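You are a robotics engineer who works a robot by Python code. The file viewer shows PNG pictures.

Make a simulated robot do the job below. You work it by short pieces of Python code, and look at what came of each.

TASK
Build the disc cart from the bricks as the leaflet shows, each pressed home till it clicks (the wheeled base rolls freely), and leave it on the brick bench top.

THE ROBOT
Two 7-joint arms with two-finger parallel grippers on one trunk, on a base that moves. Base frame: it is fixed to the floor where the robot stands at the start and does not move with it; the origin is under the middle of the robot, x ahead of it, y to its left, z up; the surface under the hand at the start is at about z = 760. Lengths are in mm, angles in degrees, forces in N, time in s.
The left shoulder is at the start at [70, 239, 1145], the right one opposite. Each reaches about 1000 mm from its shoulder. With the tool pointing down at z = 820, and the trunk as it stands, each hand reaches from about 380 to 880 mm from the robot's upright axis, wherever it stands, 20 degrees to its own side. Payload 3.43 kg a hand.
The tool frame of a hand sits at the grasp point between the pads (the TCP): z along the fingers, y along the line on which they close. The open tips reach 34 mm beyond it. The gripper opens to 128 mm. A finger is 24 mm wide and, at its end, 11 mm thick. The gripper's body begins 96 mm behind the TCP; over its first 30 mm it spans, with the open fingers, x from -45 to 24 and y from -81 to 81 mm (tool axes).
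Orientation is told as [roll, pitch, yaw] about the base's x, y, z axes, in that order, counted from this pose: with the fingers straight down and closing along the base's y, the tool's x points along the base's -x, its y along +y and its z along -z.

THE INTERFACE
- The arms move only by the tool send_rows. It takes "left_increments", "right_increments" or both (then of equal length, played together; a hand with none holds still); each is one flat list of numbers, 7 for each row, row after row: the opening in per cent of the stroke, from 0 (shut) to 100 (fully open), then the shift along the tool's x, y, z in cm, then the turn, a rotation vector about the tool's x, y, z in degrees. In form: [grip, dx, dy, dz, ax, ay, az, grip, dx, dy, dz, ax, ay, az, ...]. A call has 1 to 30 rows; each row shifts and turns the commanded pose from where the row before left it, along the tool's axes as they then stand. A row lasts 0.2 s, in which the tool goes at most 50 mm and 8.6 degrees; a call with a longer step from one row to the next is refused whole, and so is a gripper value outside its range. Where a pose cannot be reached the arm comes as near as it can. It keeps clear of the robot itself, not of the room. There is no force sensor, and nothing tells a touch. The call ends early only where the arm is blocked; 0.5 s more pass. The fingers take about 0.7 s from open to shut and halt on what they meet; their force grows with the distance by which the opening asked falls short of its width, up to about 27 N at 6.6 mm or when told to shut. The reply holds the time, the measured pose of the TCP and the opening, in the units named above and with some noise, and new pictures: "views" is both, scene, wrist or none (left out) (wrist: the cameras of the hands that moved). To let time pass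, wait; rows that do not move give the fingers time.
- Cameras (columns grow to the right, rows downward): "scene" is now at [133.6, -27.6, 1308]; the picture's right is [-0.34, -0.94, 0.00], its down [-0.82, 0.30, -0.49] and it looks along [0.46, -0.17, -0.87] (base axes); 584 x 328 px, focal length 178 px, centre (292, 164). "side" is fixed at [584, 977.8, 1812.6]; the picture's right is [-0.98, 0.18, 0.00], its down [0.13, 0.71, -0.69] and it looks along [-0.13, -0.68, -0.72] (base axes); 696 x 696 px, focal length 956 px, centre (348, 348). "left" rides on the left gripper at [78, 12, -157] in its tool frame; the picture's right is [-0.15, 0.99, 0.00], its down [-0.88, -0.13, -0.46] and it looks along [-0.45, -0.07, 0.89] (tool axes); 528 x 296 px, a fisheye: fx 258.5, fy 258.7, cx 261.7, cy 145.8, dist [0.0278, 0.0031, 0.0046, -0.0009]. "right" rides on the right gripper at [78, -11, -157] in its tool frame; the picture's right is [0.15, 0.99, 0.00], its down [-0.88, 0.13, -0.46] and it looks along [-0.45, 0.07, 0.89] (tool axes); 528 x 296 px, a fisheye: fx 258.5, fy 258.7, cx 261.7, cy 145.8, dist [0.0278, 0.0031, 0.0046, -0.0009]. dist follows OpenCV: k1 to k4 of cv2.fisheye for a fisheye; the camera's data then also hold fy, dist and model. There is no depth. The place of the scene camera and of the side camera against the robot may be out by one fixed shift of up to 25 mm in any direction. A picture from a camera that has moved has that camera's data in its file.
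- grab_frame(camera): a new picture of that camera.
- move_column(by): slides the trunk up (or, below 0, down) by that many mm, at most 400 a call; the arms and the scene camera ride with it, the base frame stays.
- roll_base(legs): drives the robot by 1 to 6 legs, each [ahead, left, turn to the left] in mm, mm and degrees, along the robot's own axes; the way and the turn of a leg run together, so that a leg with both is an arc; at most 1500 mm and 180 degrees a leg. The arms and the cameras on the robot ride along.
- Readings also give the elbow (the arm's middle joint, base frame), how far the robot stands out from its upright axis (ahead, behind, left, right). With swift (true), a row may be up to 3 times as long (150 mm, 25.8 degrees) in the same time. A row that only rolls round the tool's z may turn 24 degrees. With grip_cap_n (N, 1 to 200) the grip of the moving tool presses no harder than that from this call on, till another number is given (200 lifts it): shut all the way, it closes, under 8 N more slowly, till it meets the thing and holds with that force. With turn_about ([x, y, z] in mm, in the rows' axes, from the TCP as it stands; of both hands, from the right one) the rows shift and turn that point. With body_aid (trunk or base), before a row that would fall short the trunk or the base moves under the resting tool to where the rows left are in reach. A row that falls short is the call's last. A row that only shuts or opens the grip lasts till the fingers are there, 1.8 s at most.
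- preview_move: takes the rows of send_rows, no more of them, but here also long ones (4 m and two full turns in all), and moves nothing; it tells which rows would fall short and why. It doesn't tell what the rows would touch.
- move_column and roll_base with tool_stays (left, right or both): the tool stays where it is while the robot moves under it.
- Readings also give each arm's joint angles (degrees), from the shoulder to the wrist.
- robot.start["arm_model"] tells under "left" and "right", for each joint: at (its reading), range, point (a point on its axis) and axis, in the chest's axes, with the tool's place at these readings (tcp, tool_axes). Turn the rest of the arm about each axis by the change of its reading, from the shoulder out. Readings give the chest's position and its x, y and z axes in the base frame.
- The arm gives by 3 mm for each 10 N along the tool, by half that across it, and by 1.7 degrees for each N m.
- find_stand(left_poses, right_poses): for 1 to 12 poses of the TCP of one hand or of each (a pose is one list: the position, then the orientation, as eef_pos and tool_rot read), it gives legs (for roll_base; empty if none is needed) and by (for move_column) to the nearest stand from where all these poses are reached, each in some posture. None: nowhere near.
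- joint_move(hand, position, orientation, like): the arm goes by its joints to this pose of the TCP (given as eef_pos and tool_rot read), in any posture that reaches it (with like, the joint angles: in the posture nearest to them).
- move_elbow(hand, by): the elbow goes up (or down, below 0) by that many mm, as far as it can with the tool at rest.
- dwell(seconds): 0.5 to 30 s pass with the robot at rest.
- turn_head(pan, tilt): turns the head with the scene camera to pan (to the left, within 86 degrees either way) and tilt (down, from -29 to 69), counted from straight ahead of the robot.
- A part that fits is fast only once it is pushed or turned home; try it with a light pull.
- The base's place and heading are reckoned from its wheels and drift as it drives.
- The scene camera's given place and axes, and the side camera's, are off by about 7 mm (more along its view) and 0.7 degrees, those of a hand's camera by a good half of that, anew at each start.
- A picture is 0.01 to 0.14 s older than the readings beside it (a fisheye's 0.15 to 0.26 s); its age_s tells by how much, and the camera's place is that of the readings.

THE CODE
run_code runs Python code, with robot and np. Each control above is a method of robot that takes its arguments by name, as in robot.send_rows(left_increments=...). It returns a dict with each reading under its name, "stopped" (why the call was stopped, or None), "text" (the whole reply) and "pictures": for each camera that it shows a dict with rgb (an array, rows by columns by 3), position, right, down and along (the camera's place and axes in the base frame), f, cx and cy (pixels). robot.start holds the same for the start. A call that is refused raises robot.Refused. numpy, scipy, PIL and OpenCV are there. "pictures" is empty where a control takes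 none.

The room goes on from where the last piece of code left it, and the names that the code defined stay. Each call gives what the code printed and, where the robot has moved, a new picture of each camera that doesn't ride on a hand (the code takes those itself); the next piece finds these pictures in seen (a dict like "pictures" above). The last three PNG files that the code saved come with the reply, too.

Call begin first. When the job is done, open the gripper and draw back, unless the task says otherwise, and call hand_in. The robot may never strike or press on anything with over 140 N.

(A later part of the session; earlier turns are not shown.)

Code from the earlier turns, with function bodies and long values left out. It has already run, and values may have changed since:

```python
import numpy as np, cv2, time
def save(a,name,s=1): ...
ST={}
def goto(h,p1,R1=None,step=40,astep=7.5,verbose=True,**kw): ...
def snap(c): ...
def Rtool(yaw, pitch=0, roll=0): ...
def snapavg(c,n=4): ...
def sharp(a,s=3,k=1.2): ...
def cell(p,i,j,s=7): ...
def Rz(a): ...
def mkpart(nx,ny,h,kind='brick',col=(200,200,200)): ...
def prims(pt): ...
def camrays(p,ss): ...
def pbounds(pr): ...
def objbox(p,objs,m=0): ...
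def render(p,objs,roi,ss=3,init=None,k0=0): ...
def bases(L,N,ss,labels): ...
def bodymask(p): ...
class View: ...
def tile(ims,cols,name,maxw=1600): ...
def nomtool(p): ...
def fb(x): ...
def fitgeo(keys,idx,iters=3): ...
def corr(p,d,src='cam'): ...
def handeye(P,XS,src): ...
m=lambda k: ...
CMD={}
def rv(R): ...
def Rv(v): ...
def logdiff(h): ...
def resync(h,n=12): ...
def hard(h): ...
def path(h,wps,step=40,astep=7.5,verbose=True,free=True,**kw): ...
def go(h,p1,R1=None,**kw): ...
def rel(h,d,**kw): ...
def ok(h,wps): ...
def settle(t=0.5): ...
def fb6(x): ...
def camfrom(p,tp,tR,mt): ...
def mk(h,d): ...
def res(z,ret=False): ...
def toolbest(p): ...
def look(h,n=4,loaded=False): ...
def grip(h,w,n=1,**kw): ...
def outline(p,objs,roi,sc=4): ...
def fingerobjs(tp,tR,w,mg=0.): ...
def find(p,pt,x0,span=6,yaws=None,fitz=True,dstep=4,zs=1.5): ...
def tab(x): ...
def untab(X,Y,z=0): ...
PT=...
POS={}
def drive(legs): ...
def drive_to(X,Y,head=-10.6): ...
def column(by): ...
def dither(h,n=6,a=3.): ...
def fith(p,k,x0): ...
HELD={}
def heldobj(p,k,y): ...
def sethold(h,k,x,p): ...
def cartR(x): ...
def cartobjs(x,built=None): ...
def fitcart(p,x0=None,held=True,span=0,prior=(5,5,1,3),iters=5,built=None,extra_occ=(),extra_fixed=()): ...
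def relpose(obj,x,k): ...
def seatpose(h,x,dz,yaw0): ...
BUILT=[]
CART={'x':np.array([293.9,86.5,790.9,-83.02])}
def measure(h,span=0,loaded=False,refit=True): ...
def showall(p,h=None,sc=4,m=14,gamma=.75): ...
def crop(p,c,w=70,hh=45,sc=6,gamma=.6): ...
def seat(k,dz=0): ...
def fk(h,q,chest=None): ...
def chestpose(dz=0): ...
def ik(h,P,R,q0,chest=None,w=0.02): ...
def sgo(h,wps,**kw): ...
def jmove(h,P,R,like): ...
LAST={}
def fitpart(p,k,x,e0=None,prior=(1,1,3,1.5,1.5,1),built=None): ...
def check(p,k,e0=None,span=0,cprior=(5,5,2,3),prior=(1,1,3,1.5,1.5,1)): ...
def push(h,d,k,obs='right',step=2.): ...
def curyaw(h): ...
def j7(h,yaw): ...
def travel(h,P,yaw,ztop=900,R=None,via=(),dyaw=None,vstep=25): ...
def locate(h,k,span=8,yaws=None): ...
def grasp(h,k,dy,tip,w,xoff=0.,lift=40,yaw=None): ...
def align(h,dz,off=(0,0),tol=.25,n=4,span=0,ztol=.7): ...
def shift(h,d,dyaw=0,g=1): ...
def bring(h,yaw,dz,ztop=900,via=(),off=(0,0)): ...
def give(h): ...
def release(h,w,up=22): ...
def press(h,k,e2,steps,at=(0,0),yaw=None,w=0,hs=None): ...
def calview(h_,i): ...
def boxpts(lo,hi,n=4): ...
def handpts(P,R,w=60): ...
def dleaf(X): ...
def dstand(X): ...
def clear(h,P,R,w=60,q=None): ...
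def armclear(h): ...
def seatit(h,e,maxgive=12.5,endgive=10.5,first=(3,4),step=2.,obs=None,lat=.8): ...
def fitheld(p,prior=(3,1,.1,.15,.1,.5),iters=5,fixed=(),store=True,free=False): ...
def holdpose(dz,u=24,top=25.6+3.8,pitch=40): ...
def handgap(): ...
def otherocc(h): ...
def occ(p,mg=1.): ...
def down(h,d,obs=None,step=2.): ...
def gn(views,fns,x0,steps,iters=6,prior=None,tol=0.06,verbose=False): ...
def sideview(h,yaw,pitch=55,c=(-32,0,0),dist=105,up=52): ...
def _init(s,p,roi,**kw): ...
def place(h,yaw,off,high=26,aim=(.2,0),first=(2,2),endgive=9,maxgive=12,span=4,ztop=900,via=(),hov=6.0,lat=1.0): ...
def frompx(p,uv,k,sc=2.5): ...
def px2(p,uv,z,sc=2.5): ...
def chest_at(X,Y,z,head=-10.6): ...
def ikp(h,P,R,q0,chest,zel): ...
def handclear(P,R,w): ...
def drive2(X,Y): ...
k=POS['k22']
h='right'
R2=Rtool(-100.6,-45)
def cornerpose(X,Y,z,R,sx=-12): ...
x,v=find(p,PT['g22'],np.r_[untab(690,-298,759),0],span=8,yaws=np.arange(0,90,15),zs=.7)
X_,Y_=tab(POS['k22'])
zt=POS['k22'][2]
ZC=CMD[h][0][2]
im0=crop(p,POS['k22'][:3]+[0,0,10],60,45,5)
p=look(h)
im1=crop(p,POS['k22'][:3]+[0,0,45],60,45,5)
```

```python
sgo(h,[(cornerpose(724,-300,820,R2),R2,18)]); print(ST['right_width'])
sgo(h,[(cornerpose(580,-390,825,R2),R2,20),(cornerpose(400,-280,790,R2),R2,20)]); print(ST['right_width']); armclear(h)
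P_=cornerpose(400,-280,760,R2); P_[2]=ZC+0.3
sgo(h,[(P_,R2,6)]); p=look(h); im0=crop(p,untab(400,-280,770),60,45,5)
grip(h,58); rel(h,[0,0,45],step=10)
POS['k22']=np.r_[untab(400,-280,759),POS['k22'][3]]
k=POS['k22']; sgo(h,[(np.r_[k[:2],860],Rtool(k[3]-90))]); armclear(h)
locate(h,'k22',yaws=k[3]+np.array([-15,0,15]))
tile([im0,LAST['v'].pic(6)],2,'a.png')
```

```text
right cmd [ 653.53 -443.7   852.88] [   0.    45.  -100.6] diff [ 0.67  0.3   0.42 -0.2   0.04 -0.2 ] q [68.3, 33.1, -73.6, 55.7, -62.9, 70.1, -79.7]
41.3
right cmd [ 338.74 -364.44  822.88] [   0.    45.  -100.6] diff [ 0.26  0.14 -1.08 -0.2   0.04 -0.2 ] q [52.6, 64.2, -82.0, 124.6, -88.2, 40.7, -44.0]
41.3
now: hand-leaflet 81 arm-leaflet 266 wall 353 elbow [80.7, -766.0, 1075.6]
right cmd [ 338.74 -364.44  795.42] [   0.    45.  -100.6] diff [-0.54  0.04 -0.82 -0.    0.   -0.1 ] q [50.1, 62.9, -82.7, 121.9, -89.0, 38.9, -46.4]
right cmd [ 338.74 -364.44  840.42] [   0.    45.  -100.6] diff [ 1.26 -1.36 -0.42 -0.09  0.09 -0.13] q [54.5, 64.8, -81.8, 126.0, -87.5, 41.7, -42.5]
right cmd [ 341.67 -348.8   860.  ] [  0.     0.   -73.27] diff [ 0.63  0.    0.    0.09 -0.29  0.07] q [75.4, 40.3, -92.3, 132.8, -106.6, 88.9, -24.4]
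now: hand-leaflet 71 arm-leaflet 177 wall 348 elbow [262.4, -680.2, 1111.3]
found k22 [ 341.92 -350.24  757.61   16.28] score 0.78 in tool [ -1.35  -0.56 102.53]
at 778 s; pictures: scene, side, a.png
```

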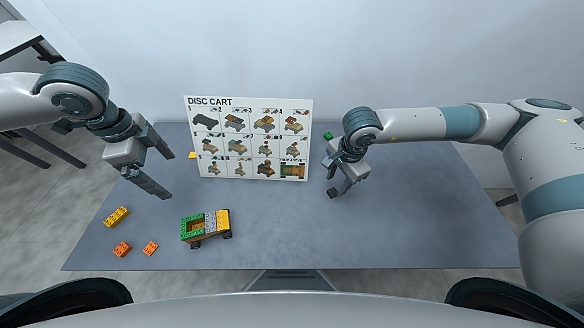

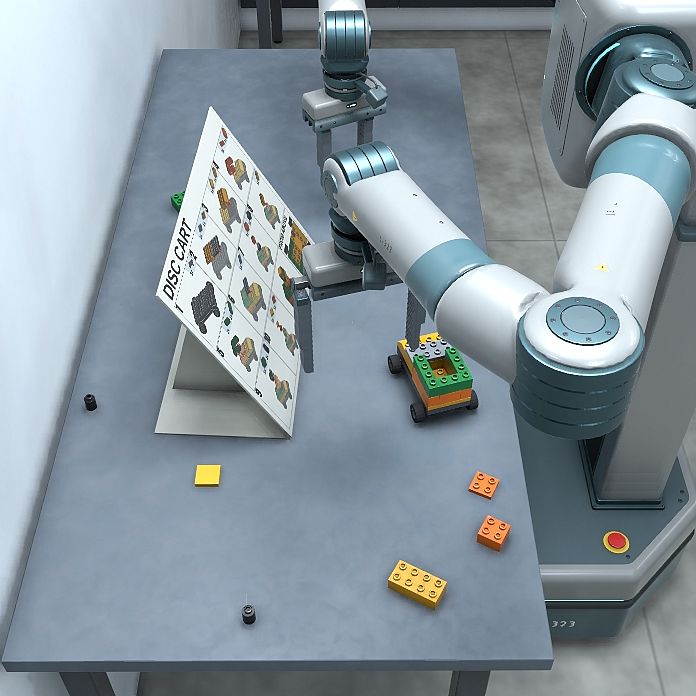

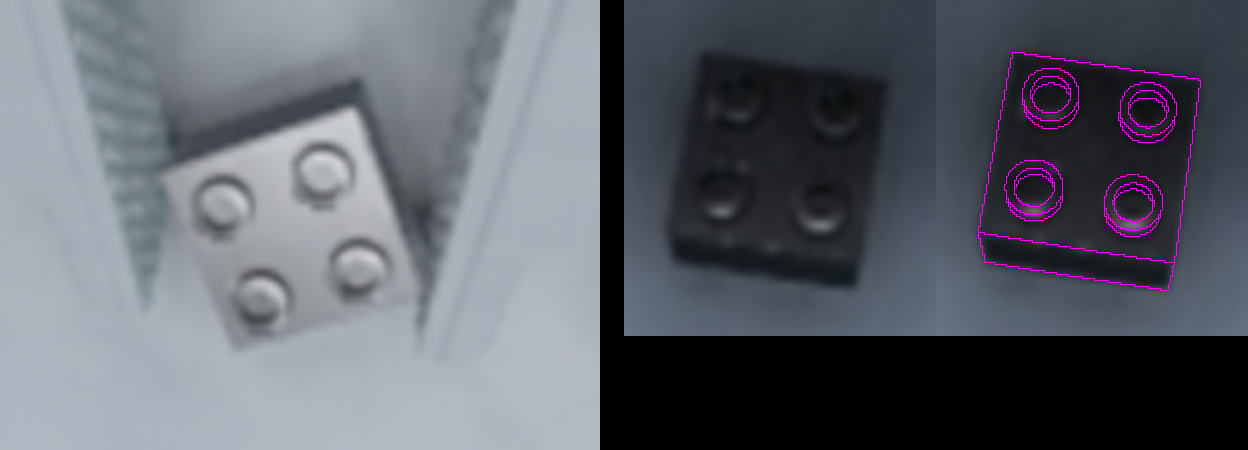

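```python
k=POS['g22']
for dy in (-90,-180,-270):
    print(dy,j7(h,k[3]+dy))
    for z in (800,870): clear(h,[k[0],k[1],z],Rtool(k[3]+dy),48,q=[72,20,-85,55,-95,78,-90-(dy+90)])
```

```text
-90 (np.float64(4.595498181582968), np.float64(-28.995498181582967))
clear: leaflet 48 stand 17 wall 62 arm-leaflet 88 | ik err 0.0 margin 38 [ 79.  24. -96.  70. -96.  77. -75.]
clear: leaflet 36 stand 17 wall 62 arm-leaflet 105 | ik err 0.0 margin 30 [ 81.  26. -89.  74. -97.  85. -74.]
-180 (np.float64(-85.404501818417), np.float64(61.004501818417005))
clear: leaflet 90 stand 56 wall 25 arm-leaflet 88 | ik err 0.0 margin 39 [ 79.  24. -96.  70. -96.  76.  15.]
clear: leaflet 75 stand 57 wall 25 arm-leaflet 105 | ik err 0.0 margin 30 [ 81.  26. -88.  74. -97.  85.  16.]
-270 (np.float64(-175.404501818417), np.float64(151.004501818417))
clear: leaflet 92 stand 72 wall 47 arm-leaflet 88 | ik err 0.0 margin 37 [ 77.  25. -93.  70. -98.  78. 105.]
clear: leaflet 91 stand 73 wall 47 arm-leaflet 105 | ik err 0.0 margin 32 [ 83.  26. -93.  74. -94.  83. 106.]
at 778 s; pictures: none, as the robot has not moved
```

```python
grip(h,50); yw=k[3]-270
travel(h,untab(600,-380,880),yw,880,via=[untab(480,-380,880)],dyaw=-175.4)
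sgo(h,[(np.r_[k[:2],855],Rtool(yw),25)]); armclear(h)
locate(h,'g22',span=4); im=grasp(h,'g22',-270,5,46,lift=50)
zg=CMD[h][0][2]-50
travel(h,untab(380,-400,zg+12),-160,860,via=[untab(600,-400,860)],dyaw=(-160-yw))
rel(h,[0,0,-11.7],step=5); p=look(h); o=heldobj(p,'g22',HELD[h]['y']); POS['g22']=np.r_[o[2][:2],759,-160]
grip(h,48); HELD.pop(h); rel(h,[0,0,50],step=12)
locate(h,'g22',span=0); im0=LAST['v'].pic(5)
k=POS['k22']; travel(h,np.r_[k[:2],850],k[3]-90,850)
im1=grasp(h,'k22',-90,7,46,lift=60)
tile([im,im0,im1],2,'a.png')
```

```text
right cmd [ 519.86 -483.89  880.  ] [  0.     0.   111.32] diff [ 2.24  0.19 -0.1   0.15  0.17 -0.02] q [72.5, 42.3, -76.7, 97.3, -102.7, 92.7, 111.4]
right cmd [ 620.05 -419.63  855.  ] [  0.     0.   111.32] diff [ 1.05  0.03  0.5   0.13 -0.06  0.08] q [74.0, 25.8, -78.0, 74.5, -105.2, 90.5, 105.2]
now: hand-leaflet 91 arm-leaflet 100 wall 46 elbow [325.4, -596.4, 1099.1]
found g22 [ 619.69 -419.03  756.49   20.83] score 0.91 in tool [-0.45  0.7  98.93]
found g22 [ 619.62 -417.28  756.88   20.92] score 0.88 in tool [-2.27 -0.39 63.19]
gripped g22 w 31.1 [ 1.07  0.34 38.61  0.    0.   -0.33] 0.70
lifted w 31.1 [ 0.98  0.25 38.54  0.   -0.03  0.  ] 0.71
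right cmd [ 299.93 -463.08  808.3 ] [   0.    0. -160.] diff [ 0.77 -1.52 -0.1  -0.12 -0.26 -0.3 ] q [63.9, 59.1, -89.3, 134.0, -115.2, 83.9, 45.9]
right cmd [ 299.93 -463.08  796.6 ] [   0.    0. -160.] diff [ 0.07 -1.72  0.3  -0.12 -0.26 -0.3 ] q [62.6, 58.8, -89.7, 133.1, -116.8, 83.0, 45.7]
right cmd [ 299.93 -463.08  846.6 ] [   0.    0. -160.] diff [ 0.27  0.08  0.8  -0.15 -0.16 -0.3 ] q [66.9, 59.7, -86.2, 136.5, -110.1, 87.3, 46.6]
found g22 [ 300.64 -463.43  758.44 -159.64] score 0.73 in tool [ 0.54  0.39 88.12]
right cmd [ 341.92 -350.24  850.  ] [  0.     0.   -73.72] diff [ 1.58  0.44 -0.4  -0.15  0.16 -0.18] q [75.7, 40.2, -94.7, 131.9, -107.5, 87.2, -24.0]
found k22 [ 342.58 -349.49  758.63   16.36] score 0.76 in tool [ 0.88  1.31 62.54]
gripped k22 w 30.6 [-0.44  0.24 41.61  0.    0.    0.13] 0.74
lifted w 30.6 [-0.38  0.25 41.64  0.   -0.12  0.  ] 0.76
at 812 s; pictures: scene, side, a.png
```

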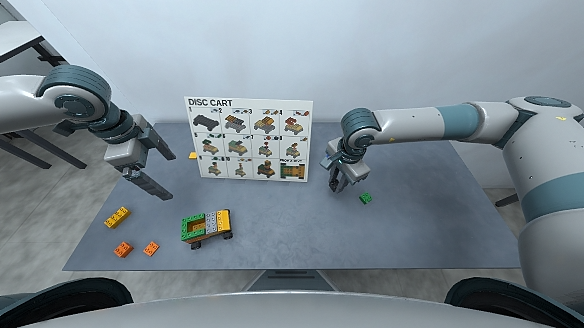

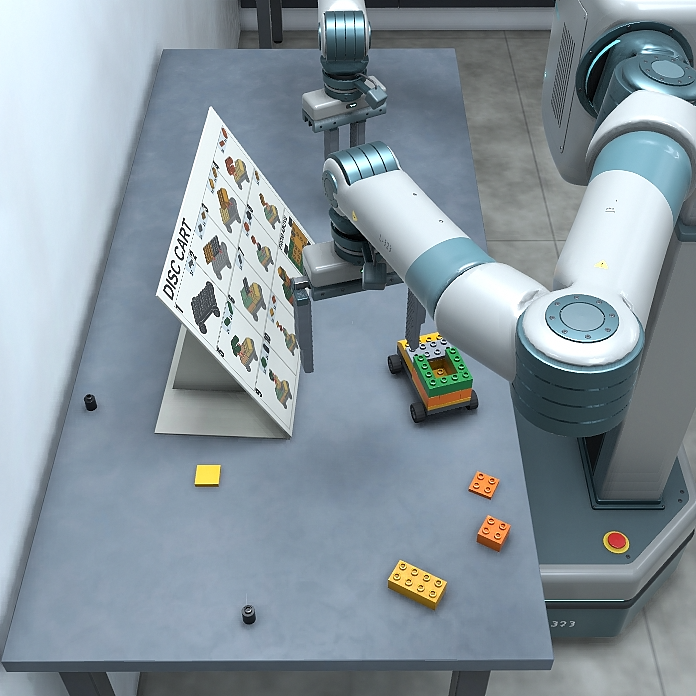

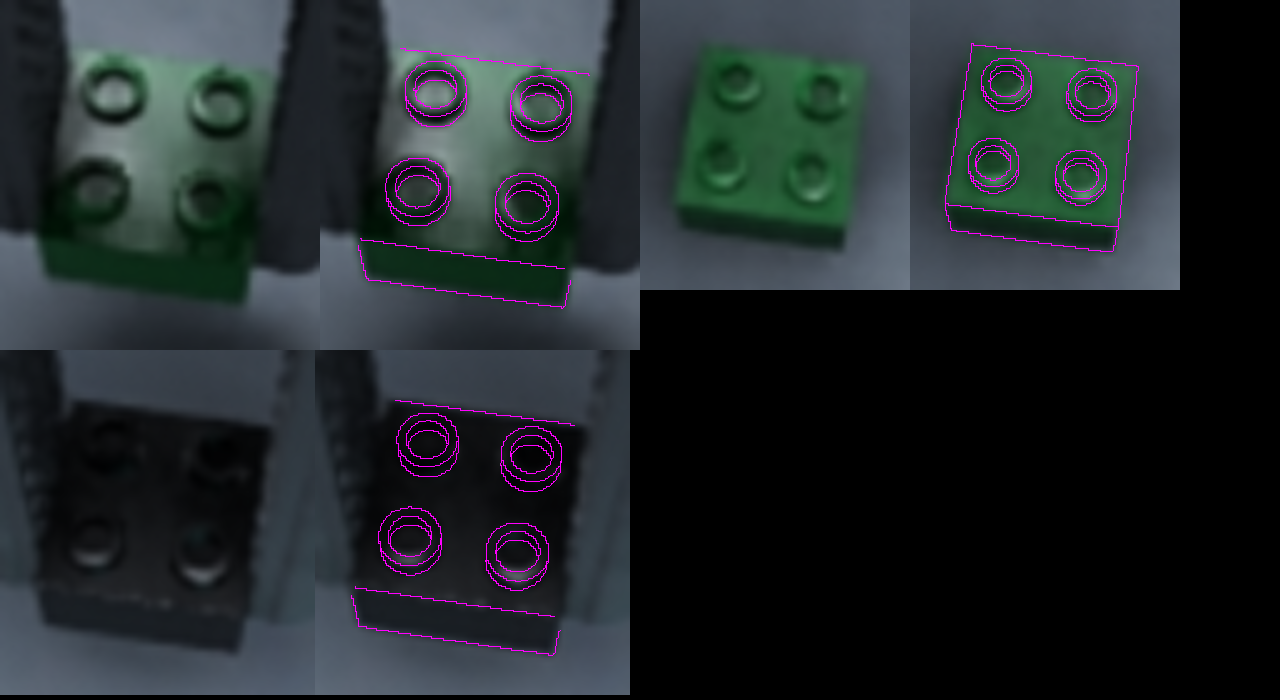

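```python
sgo(h,[(untab(390,-300,930),Rtool(-83),25)])
column(65); drive2(-130,120); dither('right',4)
place('right',-83,(1.2,0),span=8,ztop=930,aim=(.15,0),high=20,first=(2,2))
```

```text
right cmd [ 328.16 -366.62  930.  ] [  0.   0. -83.] diff [ 1.84  0.22 -0.5   0.08  0.21 -0.1 ] q [83.1, 43.6, -89.0, 137.3, -96.2, 91.0, -13.8]
left diff after column [ 0.6  0.6 -1.8  0.  -0.  -0.1]
right diff after column [ 1.84 -0.18 -0.9   0.08  0.21 -0.1 ]
[-43.9, -121.7, 1267.3]
left diff after drive [ 1.32 -5.54 -0.6   0.    0.   -0.4 ]
right diff after drive [-3.26 -5.95 -0.2   0.    0.   -0.6 ]
base [-103.3  144.2  -10.2] table [-128.06  122.74]
resync right [ 0.38  0.46 -1.   -0.2   0.02 -0.  ]
right cmd [293.45  64.47 889.26] [  0.     0.   -83.09] diff [-1.15  1.23  2.24  0.16 -0.48 -0.11] q [72.7, 17.3, -96.3, 124.1, -110.7, 89.9, 0.5]
held [-0.13  0.25 41.74  0.    0.06  0.  ] cart [292.91  77.62 790.06 -83.13] 0.81 | OFF [-3.13 -1.24 26.16  0.21  0.15 -0.02]
held [-0.44  0.25 41.64  0.    0.05  0.  ] cart [292.48  77.95 790.24 -83.26] 0.82 | OFF [ 1.86  0.7  19.7   0.27  0.15  0.11]
held [-0.38  0.25 41.73  0.    0.06  0.  ] cart [292.37  77.58 790.41 -83.2 ] 0.83 | OFF [1.44 0.44 6.8  0.25 0.15 0.03]
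held [-0.38  0.25 41.71  0.    0.04  0.  ] cart [292.59  77.68 789.88 -83.21] 0.84 | OFF [ 0.39 -0.36  6.06  0.28  0.14  0.03]
held [-0.36  0.25 41.73  0.    0.08  0.  ] cart [292.81  77.8  789.9  -83.23] 0.84 | OFF [ 0.32 -0.41  6.    0.28  0.18  0.04]
held [-0.34  0.25 41.72  0.    0.06  0.  ] cart [292.98  77.35 790.67 -83.28] 0.83 | OFF [-0.52 -0.1   5.2   0.24  0.16  0.05]
held [-0.38  0.25 41.7   0.    0.05  0.  ] cart [293.03  77.16 790.61 -83.19] 0.84 | OFF [-0.3   0.01  6.19  0.16  0.12 -0.04]
HOME False
at 831 s; pictures: scene, side, a.png
```

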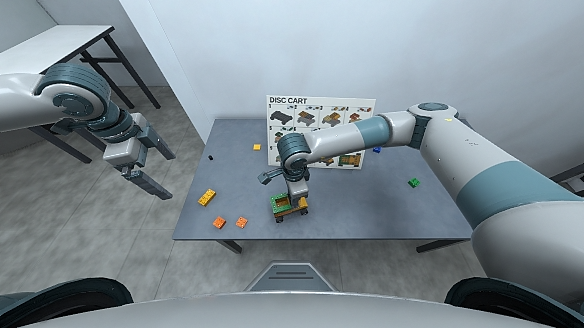

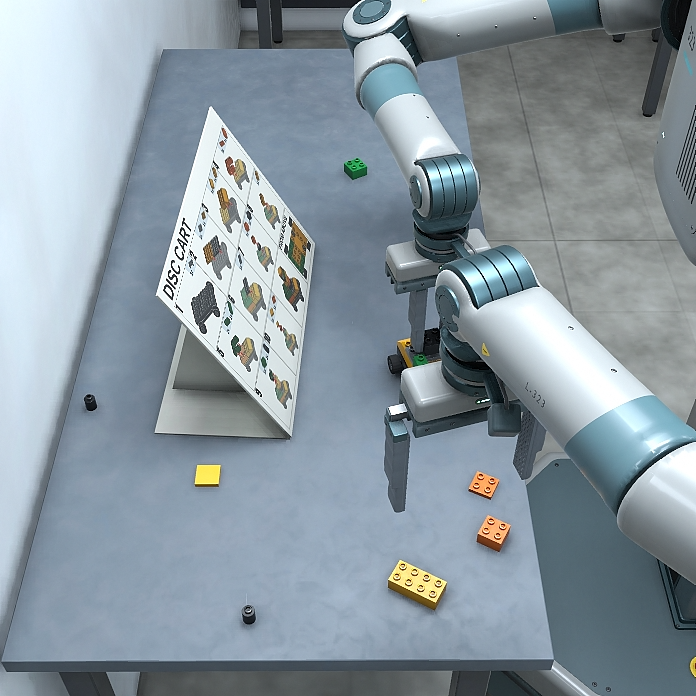

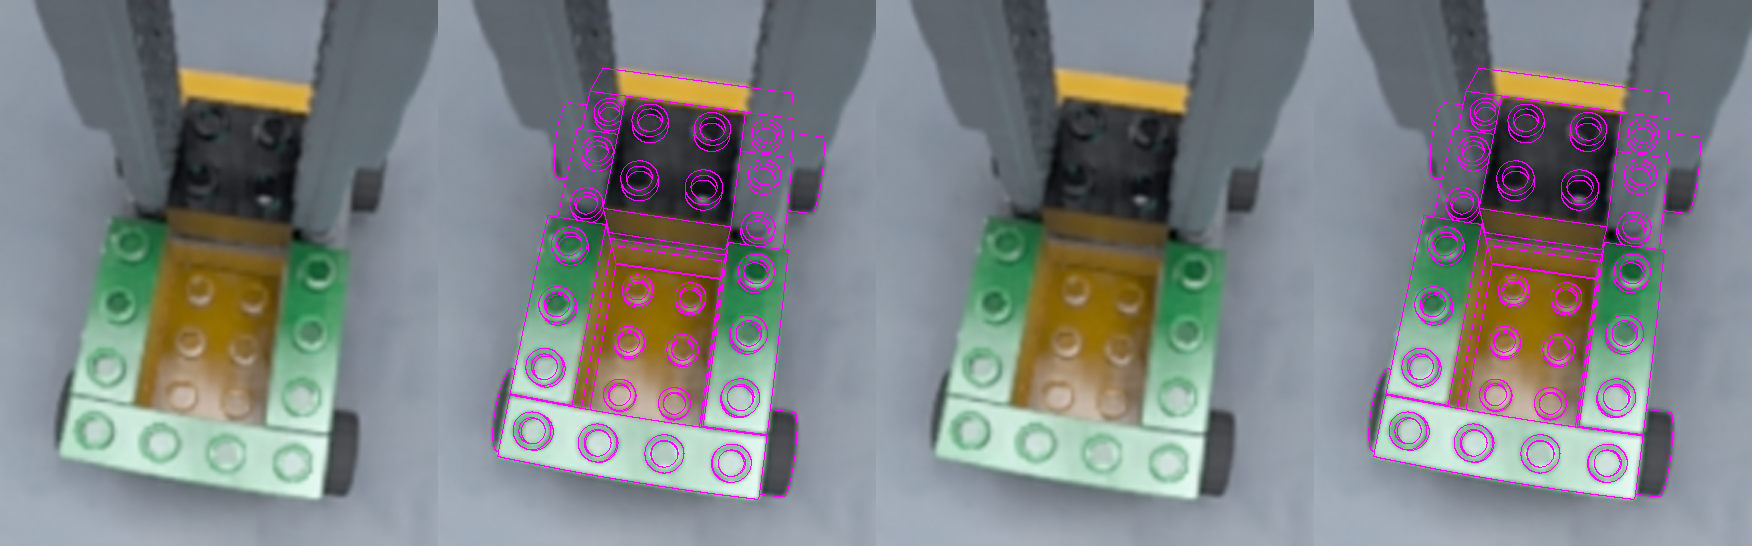

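```python
h='right'; home=seatit(h,LAST['e'],first=(2,2),endgive=9,maxgive=12,lat=1.0); print(home)
if home:
    release(h,42,32); BUILT.append('k22'); grip(h,90)
    p=look(h); x,e,v=check(p,'k22'); CART['x']=x; save(showall(p),'a.png')
```

```text
cmdz 865.4 read [-2.18  1.04  2.26] | held [-0.44 41.88  0.07] | cart [291.89  77.75 791.04 -83.18] | OFF [-0.2  -0.11  2.78  0.21  0.05 -0.04] w 30.6
   -> give 1.7 slip -0.2 dz 2.78
cmdz 863.4 read [-1.28  1.54  3.46] | held [-0.54 42.08  0.07] | cart [292.71  78.15 790.23 -83.15] | OFF [-0.11 -0.06  2.59  0.18 -0.07  0.03] w 30.6
   -> give 3.7 slip -0.4 dz 2.59
cmdz 861.4 read [-1.23  1.79  5.41] | held [-0.52 42.03  0.06] | cart [292.73  78.37 790.22 -83.16] | OFF [-0.13 -0.03  2.6   0.16 -0.13  0.05] w 30.6
   -> give 5.6 slip -0.3 dz 2.60
cmdz 859.4 read [-1.88  1.99  8.06] | held [-0.48 41.82  0.06] | cart [292.09  78.41 791.19 -83.27] | OFF [-0.25  0.02  2.5   0.18 -0.22  0.08] w 30.6
   -> give 7.3 slip -0.1 dz 2.50
cmdz 857.4 read [-1.83  1.39  5.51] | held [-0.49 41.59 -0.04] | cart [291.95  78.82 790.81 -83.23] | OFF [ 0.5   0.01 -1.45  0.09  0.07  0.14] w 30.6
   -> give 5.1 slip 0.1 dz -1.45
cmdz 855.4 read [-1.83  1.39  7.51] | held [-0.52 41.65 -0.07] | cart [291.97  78.84 790.86 -83.2 ] | OFF [ 0.54 -0.01 -1.57  0.11  0.04  0.11] w 30.6
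   -> give 7.1 slip 0.0 dz -1.57
cmdz 853.4 read [-1.83  1.24  9.46] | held [-0.5  41.64 -0.05] | cart [291.99  78.68 790.74 -83.21] | OFF [ 0.52 -0.02 -1.48  0.11  0.06  0.12] w 30.6
   -> give 9.2 slip 0.1 dz -1.48
True
check k22 cart [292.82  78.18 790.59 -83.18] OFF [-0.72  0.3   0.69  0.8   0.37  0.58] 0.83 0.83
at 843 s; pictures: scene, side, a.png
```

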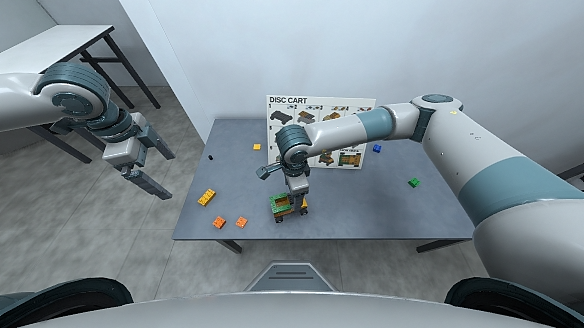

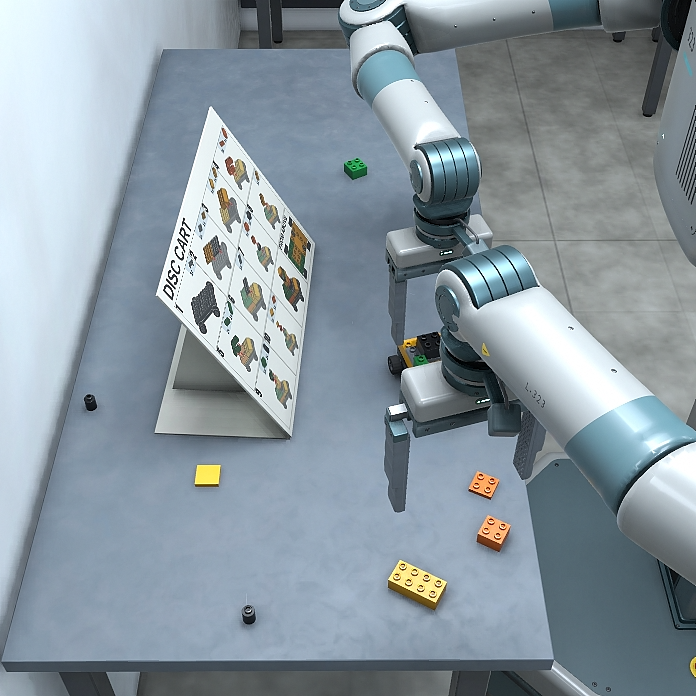

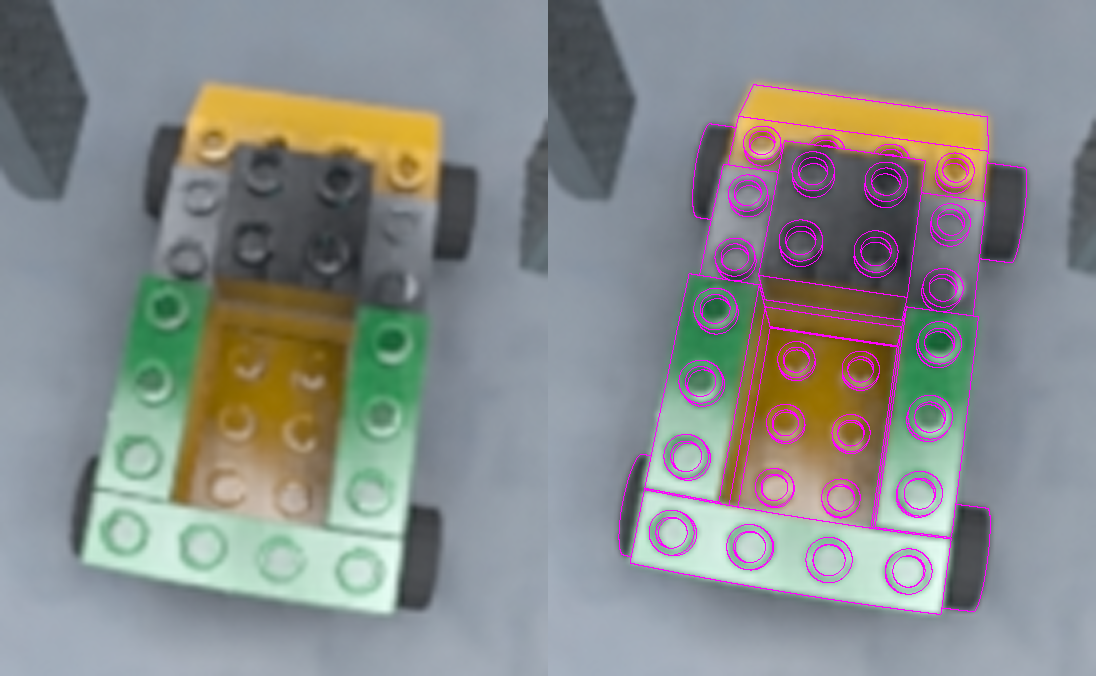

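```python
travel('right',untab(330,-200,960),-83,950)
drive2(-190,130); dither('left',4)
h='left'; k=POS['o22']; grip(h,60)
travel(h,np.r_[k[:2],850],k[3]-90,900)
locate(h,'o22'); im0=LAST['v'].pic(5)
im=grasp(h,'o22',-90,4,46,lift=60)
tile([im0,im],2,'a.png')
```

```text
right cmd [ 287.58 -257.29  960.  ] [  0.   0. -83.] diff [-0.28  0.19 -0.2   0.2   0.02 -0.1 ] q [79.8, 64.7, -90.2, 129.2, -99.3, 85.3, -42.4]
left diff after drive [-9.51  5.94 -0.3  -0.   -0.    0.3 ]
right diff after drive [-3.97  6.63 -0.3   0.1   0.01  0.2 ]
base [-157.   158.1  -10.5] table [-183.4   126.52]
resync left [ 0.44  0.12 -0.08  0.17  0.1  -0.  ]
left cmd [276.76 346.1  850.  ] [  0.     0.   -40.12] diff [ 0.34  0.1  -0.4   0.06  0.08  0.12] q [75.3, 56.0, -107.9, 133.6, 62.4, -74.8, 53.2]
found o22 [276.92 340.92 758.89  49.92] score 0.91 in tool [-3.08 -3.84 91.  ]
found o22 [277.34 341.02 758.05  49.83] score 0.86 in tool [ 0.09  0.85 64.31]
gripped o22 w 31.1 [ 1.26 -0.07 37.47  0.    0.   -0.18] 0.67
lifted w 31.1 [ 1.2   0.03 37.49  0.   -0.06  0.05] 0.72
at 862 s; pictures: scene, side, a.png
```

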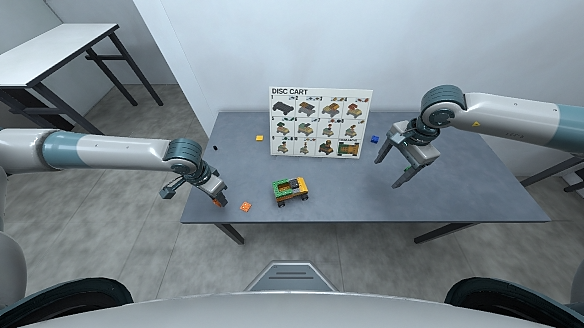

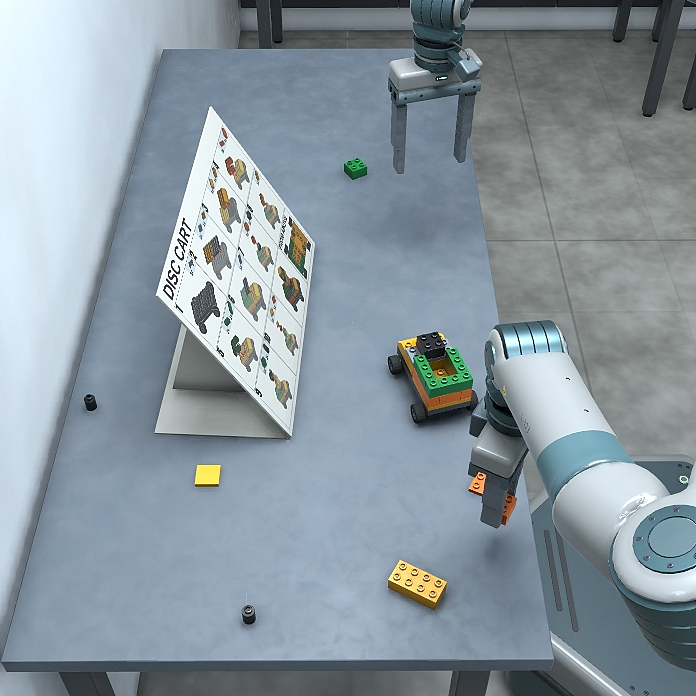

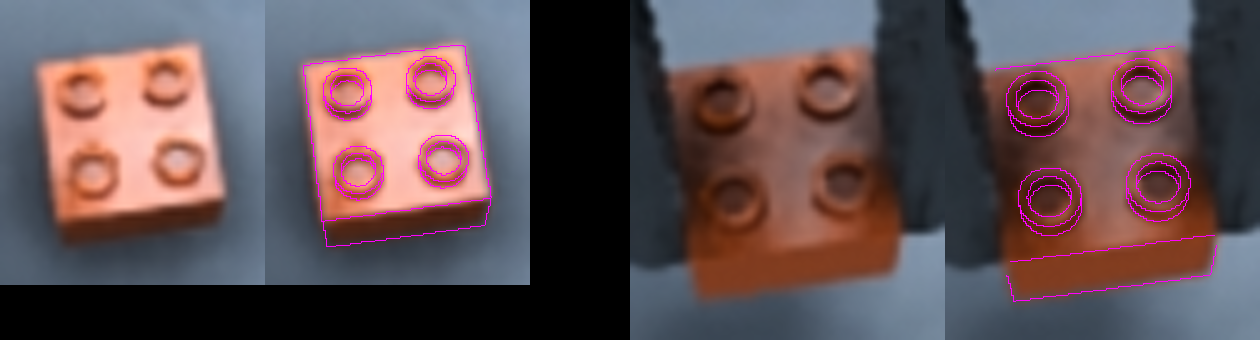

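```python
def place2(h,yaw,off=(0,0),high=14,aim=.3,endgive=9,maxgive=12,span=4,ztop=930,via=(),hov=6.0,step=2.,skip=False,obs=None):
    if not skip: bring(h,yaw,high+4,ztop,off=off,via=via)
    fw=(Rz(CART['x'][3]).T@(-CMD[h][1][:,0]))[:2]   # direction away from the camera, in cart axes
    aimv=fw*aim
    if np.abs(off).max()>0 and not skip:
        e=align(h,high,off=off,span=span,n=2,tol=.6,ztol=2); shift(h,[0,0,hov+1-e[2]]); span=0
    for tr in range(3):
        e=align(h,hov,off=aimv,n=4,span=span,tol=.3,ztol=1); span=0
        im0=showall(LAST['p'],h,sc=3)
        if np.abs(e[:2]-aimv).max()>.6: print('NOT ALIGNED'); return False
        z0=CMD[h][0][2]; e0=e.copy()
        down(h,e[2]-3.2+1.3); e=LAST['e']; g=(z0-CMD[h][0][2])-(e0[2]-e[2])
        if g<0.7: down(h,1.2); e=LAST['e']; g=(z0-CMD[h][0][2])-(e0[2]-e[2])
        dl=np.clip(3.3-e[2],-1,2); c=e[:2]-fw*.38*dl; print('   touch: give %.1f bias %.2f corrected offset'%(g,dl),c)
        if np.abs(c).max()<.45 or tr==2 or e[2]<.8: break
        rel(h,[0,0,z0-CMD[h][0][2]],step=3,verbose=False); aimv=fw*.38*dl
    ez_touch=e[2]; y0=HELD[h]['y'][2]; home=False; ims=[]
    for i in range(9):
        ims.append(down(h,step,obs)); e=LAST['e']; slip=y0-HELD[h]['y'][2]; g=(z0-CMD[h][0][2])-(e0[2]-e[2])-slip
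        home=e[2]<max(ez_touch-2.2,0.2); print('   -> give %.1f slip %.1f dz %.2f'%(g,slip,e[2]))
        if np.abs(e[:2]).max()>1.3 or slip>1.5 or (home and g>endgive-1) or g>maxgive: break
    CART['x']=LAST['x']; LAST['ims']=ims
    print('HOME',home); tile([im0,showall(LAST['p'],h,sc=3)],2,'a.png',1800); return home
home=place2('left',-83,span=8)
```

```text
left cmd [294.83  61.1  897.28] [  0.     0.   -83.13] diff [ 1.17 -1.   -0.38 -0.06 -0.31 -0.07] q [82.7, 14.7, -103.0, 113.0, 77.0, -79.2, 27.7]
held [ 1.17  0.03 37.54  0.   -0.06  0.05] cart [291.96  79.19 789.85 -83.02] 0.79 | OFF [ 1.37  0.63 18.53  0.09 -0.1  -0.1 ]
held [ 1.2   0.03 37.5   0.    0.01  0.05] cart [292.2   78.98 789.78 -83.14] 0.80 | OFF [ 0.69  0.02  6.13  0.08 -0.1  -0.02]
held [ 1.21  0.03 37.5   0.    0.03  0.05] cart [292.2   79.14 790.04 -83.19] 0.80 | OFF [ 0.62  0.01  5.81  0.08 -0.08  0.03]
held [ 1.23  0.03 37.48  0.    0.    0.05] cart [292.18  79.34 790.08 -83.15] 0.79 | OFF [ 0.64 -0.02  5.9   0.08 -0.11 -0.01]
cmdz 880.8 read [ 0.38 -1.94  1.55] | held [ 1.04 37.71  0.  ] | cart [292.44  77.72 790.32 -83.1 ] | OFF [ 0.1   0.04  3.12  0.21 -0.08 -0.06] w 31.1
   touch: give 1.2 bias 0.18 corrected offset [0.03 0.04]
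cmdz 878.8 read [ 0.13 -2.24  3.25] | held [ 1.07 37.65  0.02] | cart [292.25  77.37 790.16 -83.08] | OFF [ 0.05  0.05  3.03  0.31 -0.11 -0.02] w 31.1
   -> give 3.1 slip 0.1 dz 3.03
cmdz 876.8 read [-0.47 -2.09  4.65] | held [ 1.05 37.63 -0.02] | cart [291.6  77.5 790.  -83.1] | OFF [ 0.07  0.04  2.62  0.2  -0.18 -0.09] w 31.1
   -> give 4.6 slip 0.1 dz 2.62
cmdz 874.8 read [-0.37 -1.34  4.55] | held [ 1.19 37.51  0.01] | cart [291.8   78.28 790.8  -83.19] | OFF [-0.08  0.02 -0.17  0.28 -0.11 -0.02] w 31.1
   -> give 3.7 slip 0.2 dz -0.17
cmdz 872.8 read [-0.42 -2.64  7.25] | held [ 1.11 37.57  0.03] | cart [291.66  76.92 791.44 -82.93] | OFF [ 0.01 -0.03 -0.17  0.18 -0.16 -0.1 ] w 31.1
   -> give 5.8 slip 0.1 dz -0.17
cmdz 870.8 read [-0.32 -2.79  9.25] | held [ 1.13 37.48  0.02] | cart [291.45  78.98 791.8  -82.84] | OFF [ 2.22 -0.03 -0.43  0.17 -0.19 -0.19] w 31.1
   -> give 7.4 slip 0.2 dz -0.43
HOME True
at 875 s; pictures: scene, side, a.png
```

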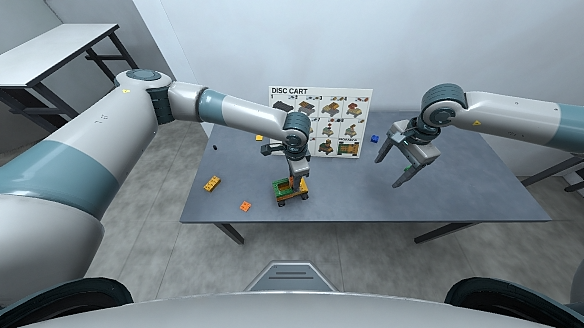

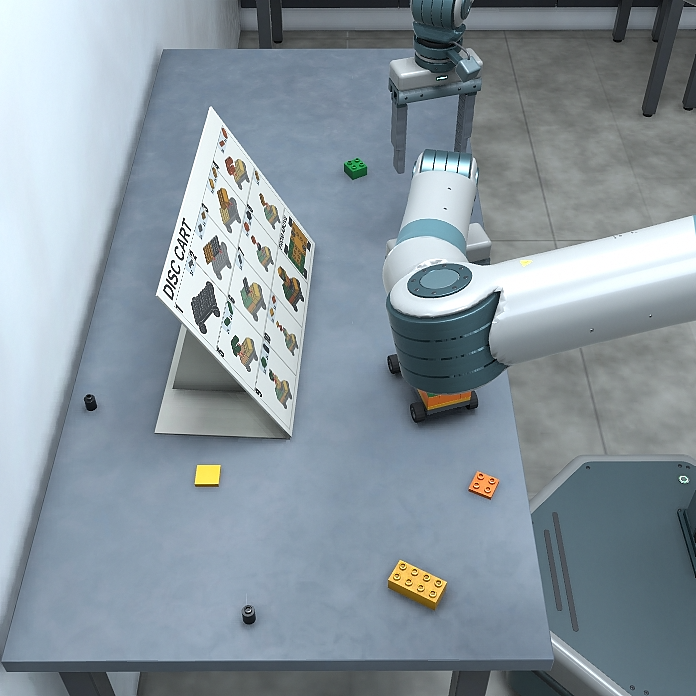

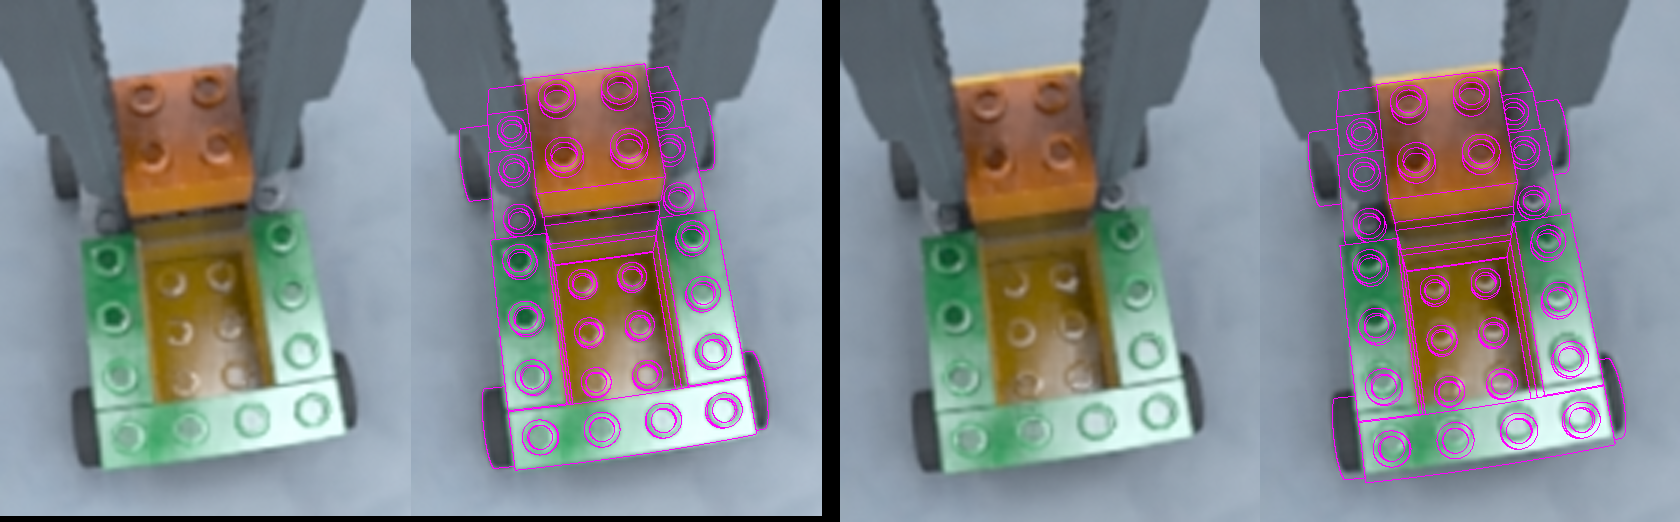

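```python
def down(h,d,obs=None,step=2.):
    pp=LAST['p']; xp=LAST['x'].copy() if LAST.get('xp') is pp else CART['x'].copy()
    df=rel(h,[0,0,-d],step=step,free=False,verbose=False)
    p=look(h,loaded=True); k=HELD[h]['k']; xp[:2]+=(p['P']-pp['P'])[:2]
    y,vh=fitheld(p,prior=(1,1,.2,.5,.15,.5),fixed=cartobjs(xp))
    x,v=fitcart(p,xp,prior=(5,5,3,3)); e=relpose(heldobj(p,k,y),x,k)
    print('cmdz %.1f'%CMD[h][0][2],'read',p['P']-CMD[h][0],'| held',y[[0,2,4]],'| cart',x,'%.2f'%v.score,'| OFF',e,'w',p['w'])
    LAST['p']=p; LAST['x']=x; LAST['e']=e; LAST['xp']=p
    if obs:
        q=look(obs); LAST['q']=q; return crop(q,seat(k),55,32,6)
h='left'; down(h,1)
release(h,44,30); BUILT.append('o22'); grip(h,90)
p=look(h); x,e,v=check(p,'o22',span=4); CART['x']=x; im0=showall(p,sc=3)
k=POS['y24b']
travel(h,np.r_[k[:2]+[0,-4],850],k[3]-180,940)
locate(h,'y24b')
im=grasp(h,'y24b',180,3,80,lift=60)
tile([im0,im],2,'a.png')
```

```text
cmdz 869.8 read [-0.32 -3.09 10.2 ] | held [ 1.23 37.43  0.08] | cart [291.69  76.41 791.42 -83.  ] 0.81 | OFF [-0.14  0.06 -0.05  0.17 -0.17 -0.04] w 31.1
check o22 cart [292.1   78.64 789.83 -83.12] OFF [-0.3  -0.06  0.41 -0.45 -0.07 -0.25] 0.83 0.76
left cmd [389.8 395.6 850. ] [   0.      0.   -129.62] diff [ 0.8  -0.6  -0.5   0.    0.    0.02] q [83.3, 58.3, -110.7, 115.7, 74.2, -67.8, -58.0]
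found y24b [387.56 394.55 757.98  50.39] score 0.93 in tool [-2.23 -1.15 91.9 ]
found y24b [388.25 394.76 758.16  50.29] score 0.90 in tool [ 0.29  0.5  63.05]
gripped y24b w 62.8 [-0.17  0.1  37.62  0.    0.    0.14] 0.85
lifted w 62.8 [-0.18  0.03 37.6   0.   -0.07  0.05] 0.84
at 892 s; pictures: scene, side, a.png
```

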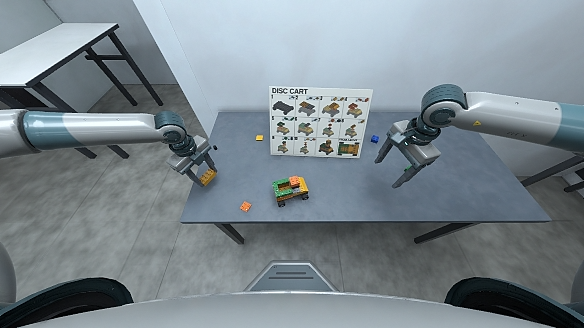

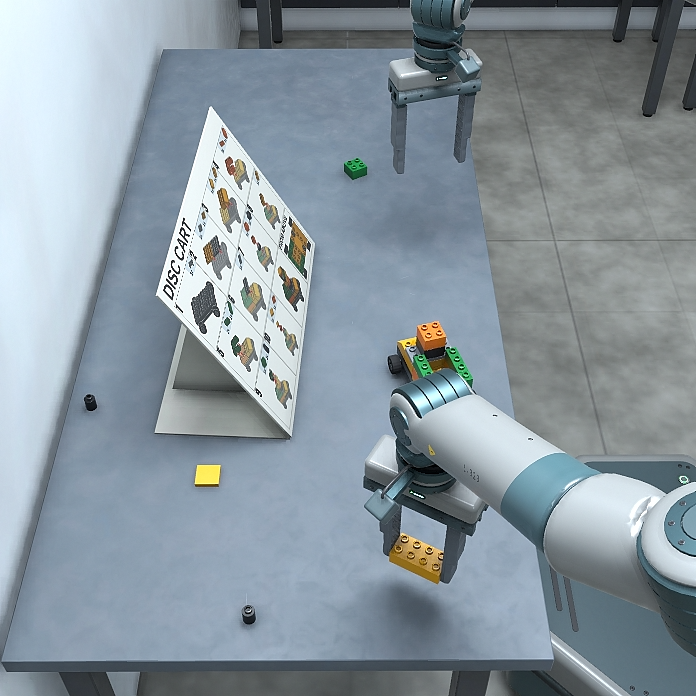

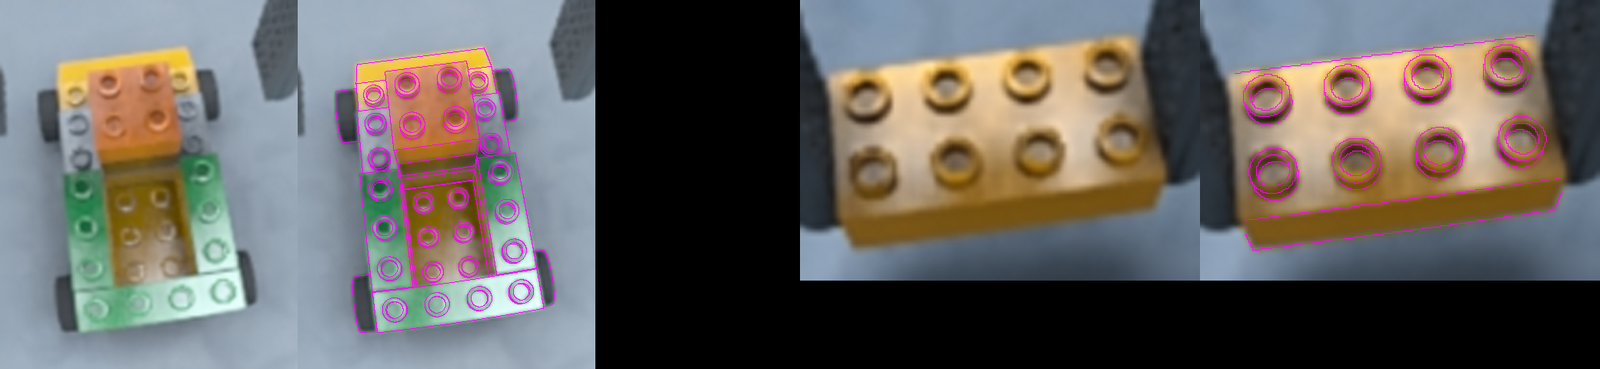

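```python
home=place2('left',-83,span=4,ztop=950,aim=.15,endgive=10)
```

```text
left cmd [293.97  62.93 915.84] [  0.     0.   -83.07] diff [-0.07 -2.03  0.16  0.02 -0.2  -0.03] q [85.2, 14.9, -102.6, 114.4, 79.5, -79.4, 28.3]
held [-0.16  0.03 37.65  0.    0.01  0.05] cart [291.99  77.69 790.56 -83.24] 0.81 | OFF [-0.33  0.07 17.23  0.08 -0.05  0.01]
held [-0.13  0.03 37.62  0.    0.06  0.05] cart [292.23  78.09 790.27 -83.06] 0.81 | OFF [-0.03 -0.26  6.14  0.09  0.01 -0.11]
cmdz 900.4 read [0.08 0.2  1.38] | held [-0.21 37.74  0.01] | cart [292.23  78.18 790.36 -83.07] 0.80 | OFF [-0.05  0.02  3.25  0.1  -0.14 -0.12] w 62.8
   touch: give 1.4 bias 0.05 corrected offset [-0.07  0.02]
cmdz 898.4 read [ 0.18 -0.25  2.33] | held [-0.2  37.72  0.04] | cart [292.36  77.74 789.59 -83.01] 0.79 | OFF [-0.03 -0.03  2.99  0.1  -0.15 -0.18] w 62.8
   -> give 3.1 slip 0.0 dz 2.99
cmdz 896.4 read [-0.22 -0.15  4.03] | held [-0.2  37.71  0.04] | cart [291.96  77.95 790.86 -83.08] 0.79 | OFF [ 0.02 -0.    1.44  0.14 -0.06 -0.17] w 62.8
   -> give 3.5 slip 0.0 dz 1.44
cmdz 894.4 read [-0.37 -0.75  3.48] | held [-0.17 37.67  0.05] | cart [291.9   77.19 789.74 -83.03] 0.78 | OFF [-0.05 -0.02  0.04  0.22 -0.25 -0.13] w 62.8
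   -> give 4.1 slip 0.1 dz 0.04
cmdz 892.4 read [-0.37 -0.7   5.48] | held [-0.18 37.69  0.03] | cart [291.88  77.24 789.95 -83.04] 0.78 | OFF [-0.02 -0.02 -0.19  0.21 -0.28 -0.13] w 62.8
   -> give 5.9 slip 0.0 dz -0.19
cmdz 890.4 read [-0.27 -0.85  7.48] | held [-0.19 37.73  0.04] | cart [292.    77.08 789.93 -83.03] 0.79 | OFF [-0.01 -0.03 -0.2   0.21 -0.28 -0.14] w 62.8
   -> give 7.9 slip 0.0 dz -0.20
cmdz 888.4 read [-0.32 -1.5   9.73] | held [-0.19 37.69  0.03] | cart [291.95  76.4  790.04 -83.03] 0.80 | OFF [-0.03 -0.03 -0.03  0.22 -0.32 -0.13] w 62.8
   -> give 10.0 slip 0.0 dz -0.03
HOME True
at 906 s; pictures: scene, side, a.png
```

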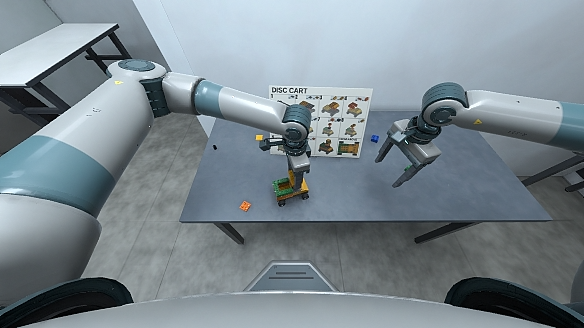

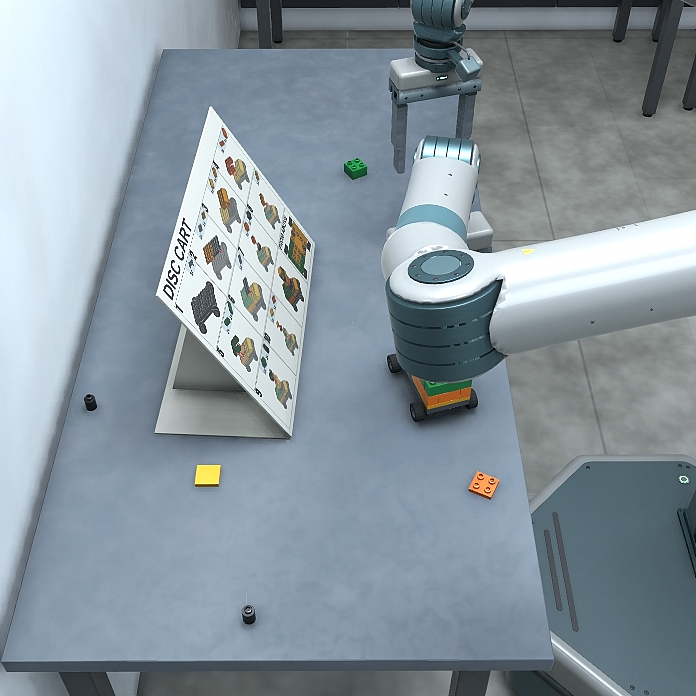

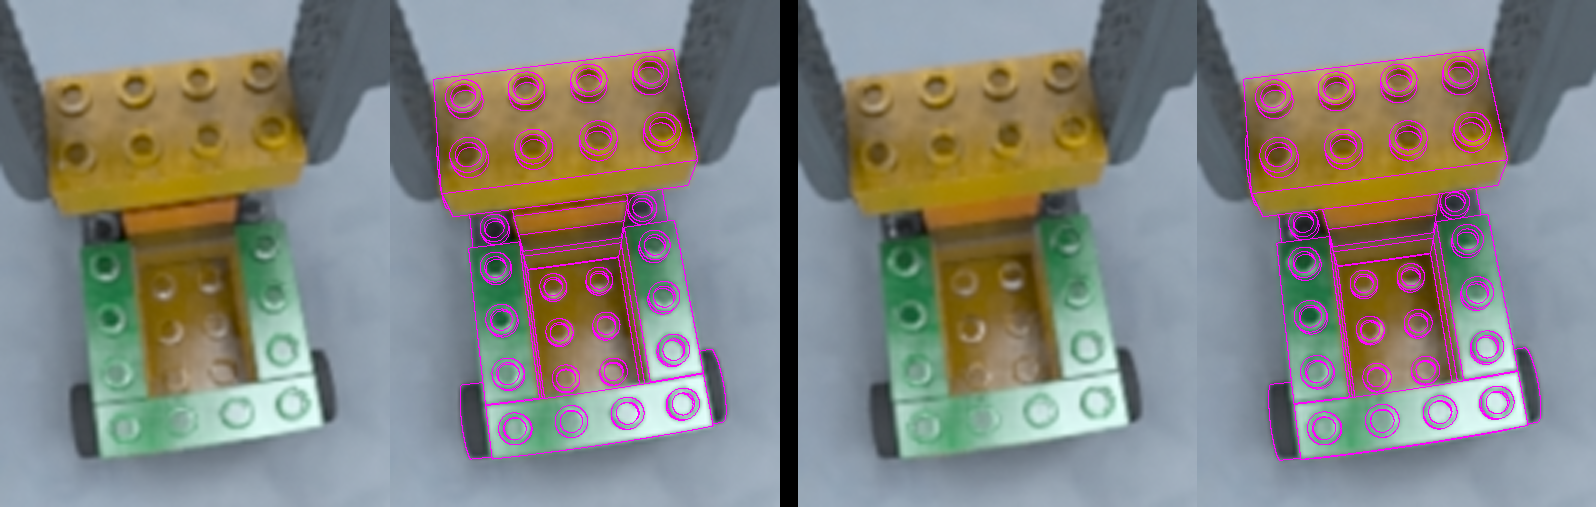

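```python
release(h,78,30); BUILT.append('y24b'); grip(h,90)
p=look(h); x,e,v=check(p,'y24b',span=4); CART['x']=x; im0=showall(p,sc=3)
travel('left',untab(330,460,960),-83,960)
h='right'; dither(h,4); k=POS['g22']; grip(h,60)
travel(h,np.r_[k[:2]+[0,-3],850],k[3]+90,900)
locate(h,'g22')
im=grasp(h,'g22',90,7,46,lift=60)
tile([im0,im],2,'a.png')
```

```text
check y24b cart [292.13  77.4  789.89 -83.19] OFF [-0.16  0.07  0.65 -0.48 -0.62 -0.19] 0.79 0.81
left cmd [408.99 391.45 960.  ] [  0.   0. -83.] diff [ 1.71 -0.25  1.5   0.01 -0.1  -0.2 ] q [91.2, 59.9, -102.9, 117.5, 84.8, -79.0, -14.8]
resync right [ 0.18 -0.3  -0.04  0.05  0.12  0.02]
right cmd [ 300.64 -466.43  850.  ] [  0.     0.   -69.64] diff [-0.04 -0.57  2.7  -0.06 -0.13 -0.16] q [72.8, 67.1, -93.5, 88.1, -96.6, 70.2, -98.4]
found g22 [ 301.99 -466.33  757.08 -159.77] score 0.80 in tool [-0.15  1.36 93.48]
found g22 [ 301.76 -466.6   757.89 -160.17] score 0.78 in tool [ 0.23 -0.23 63.54]
gripped g22 w 30.6 [-0.87  0.27 41.02  0.    0.    0.73] 0.74
lifted w 30.6 [-0.86  0.25 40.99  0.   -0.17  0.  ] 0.72
at 927 s; pictures: scene, side, a.png
```

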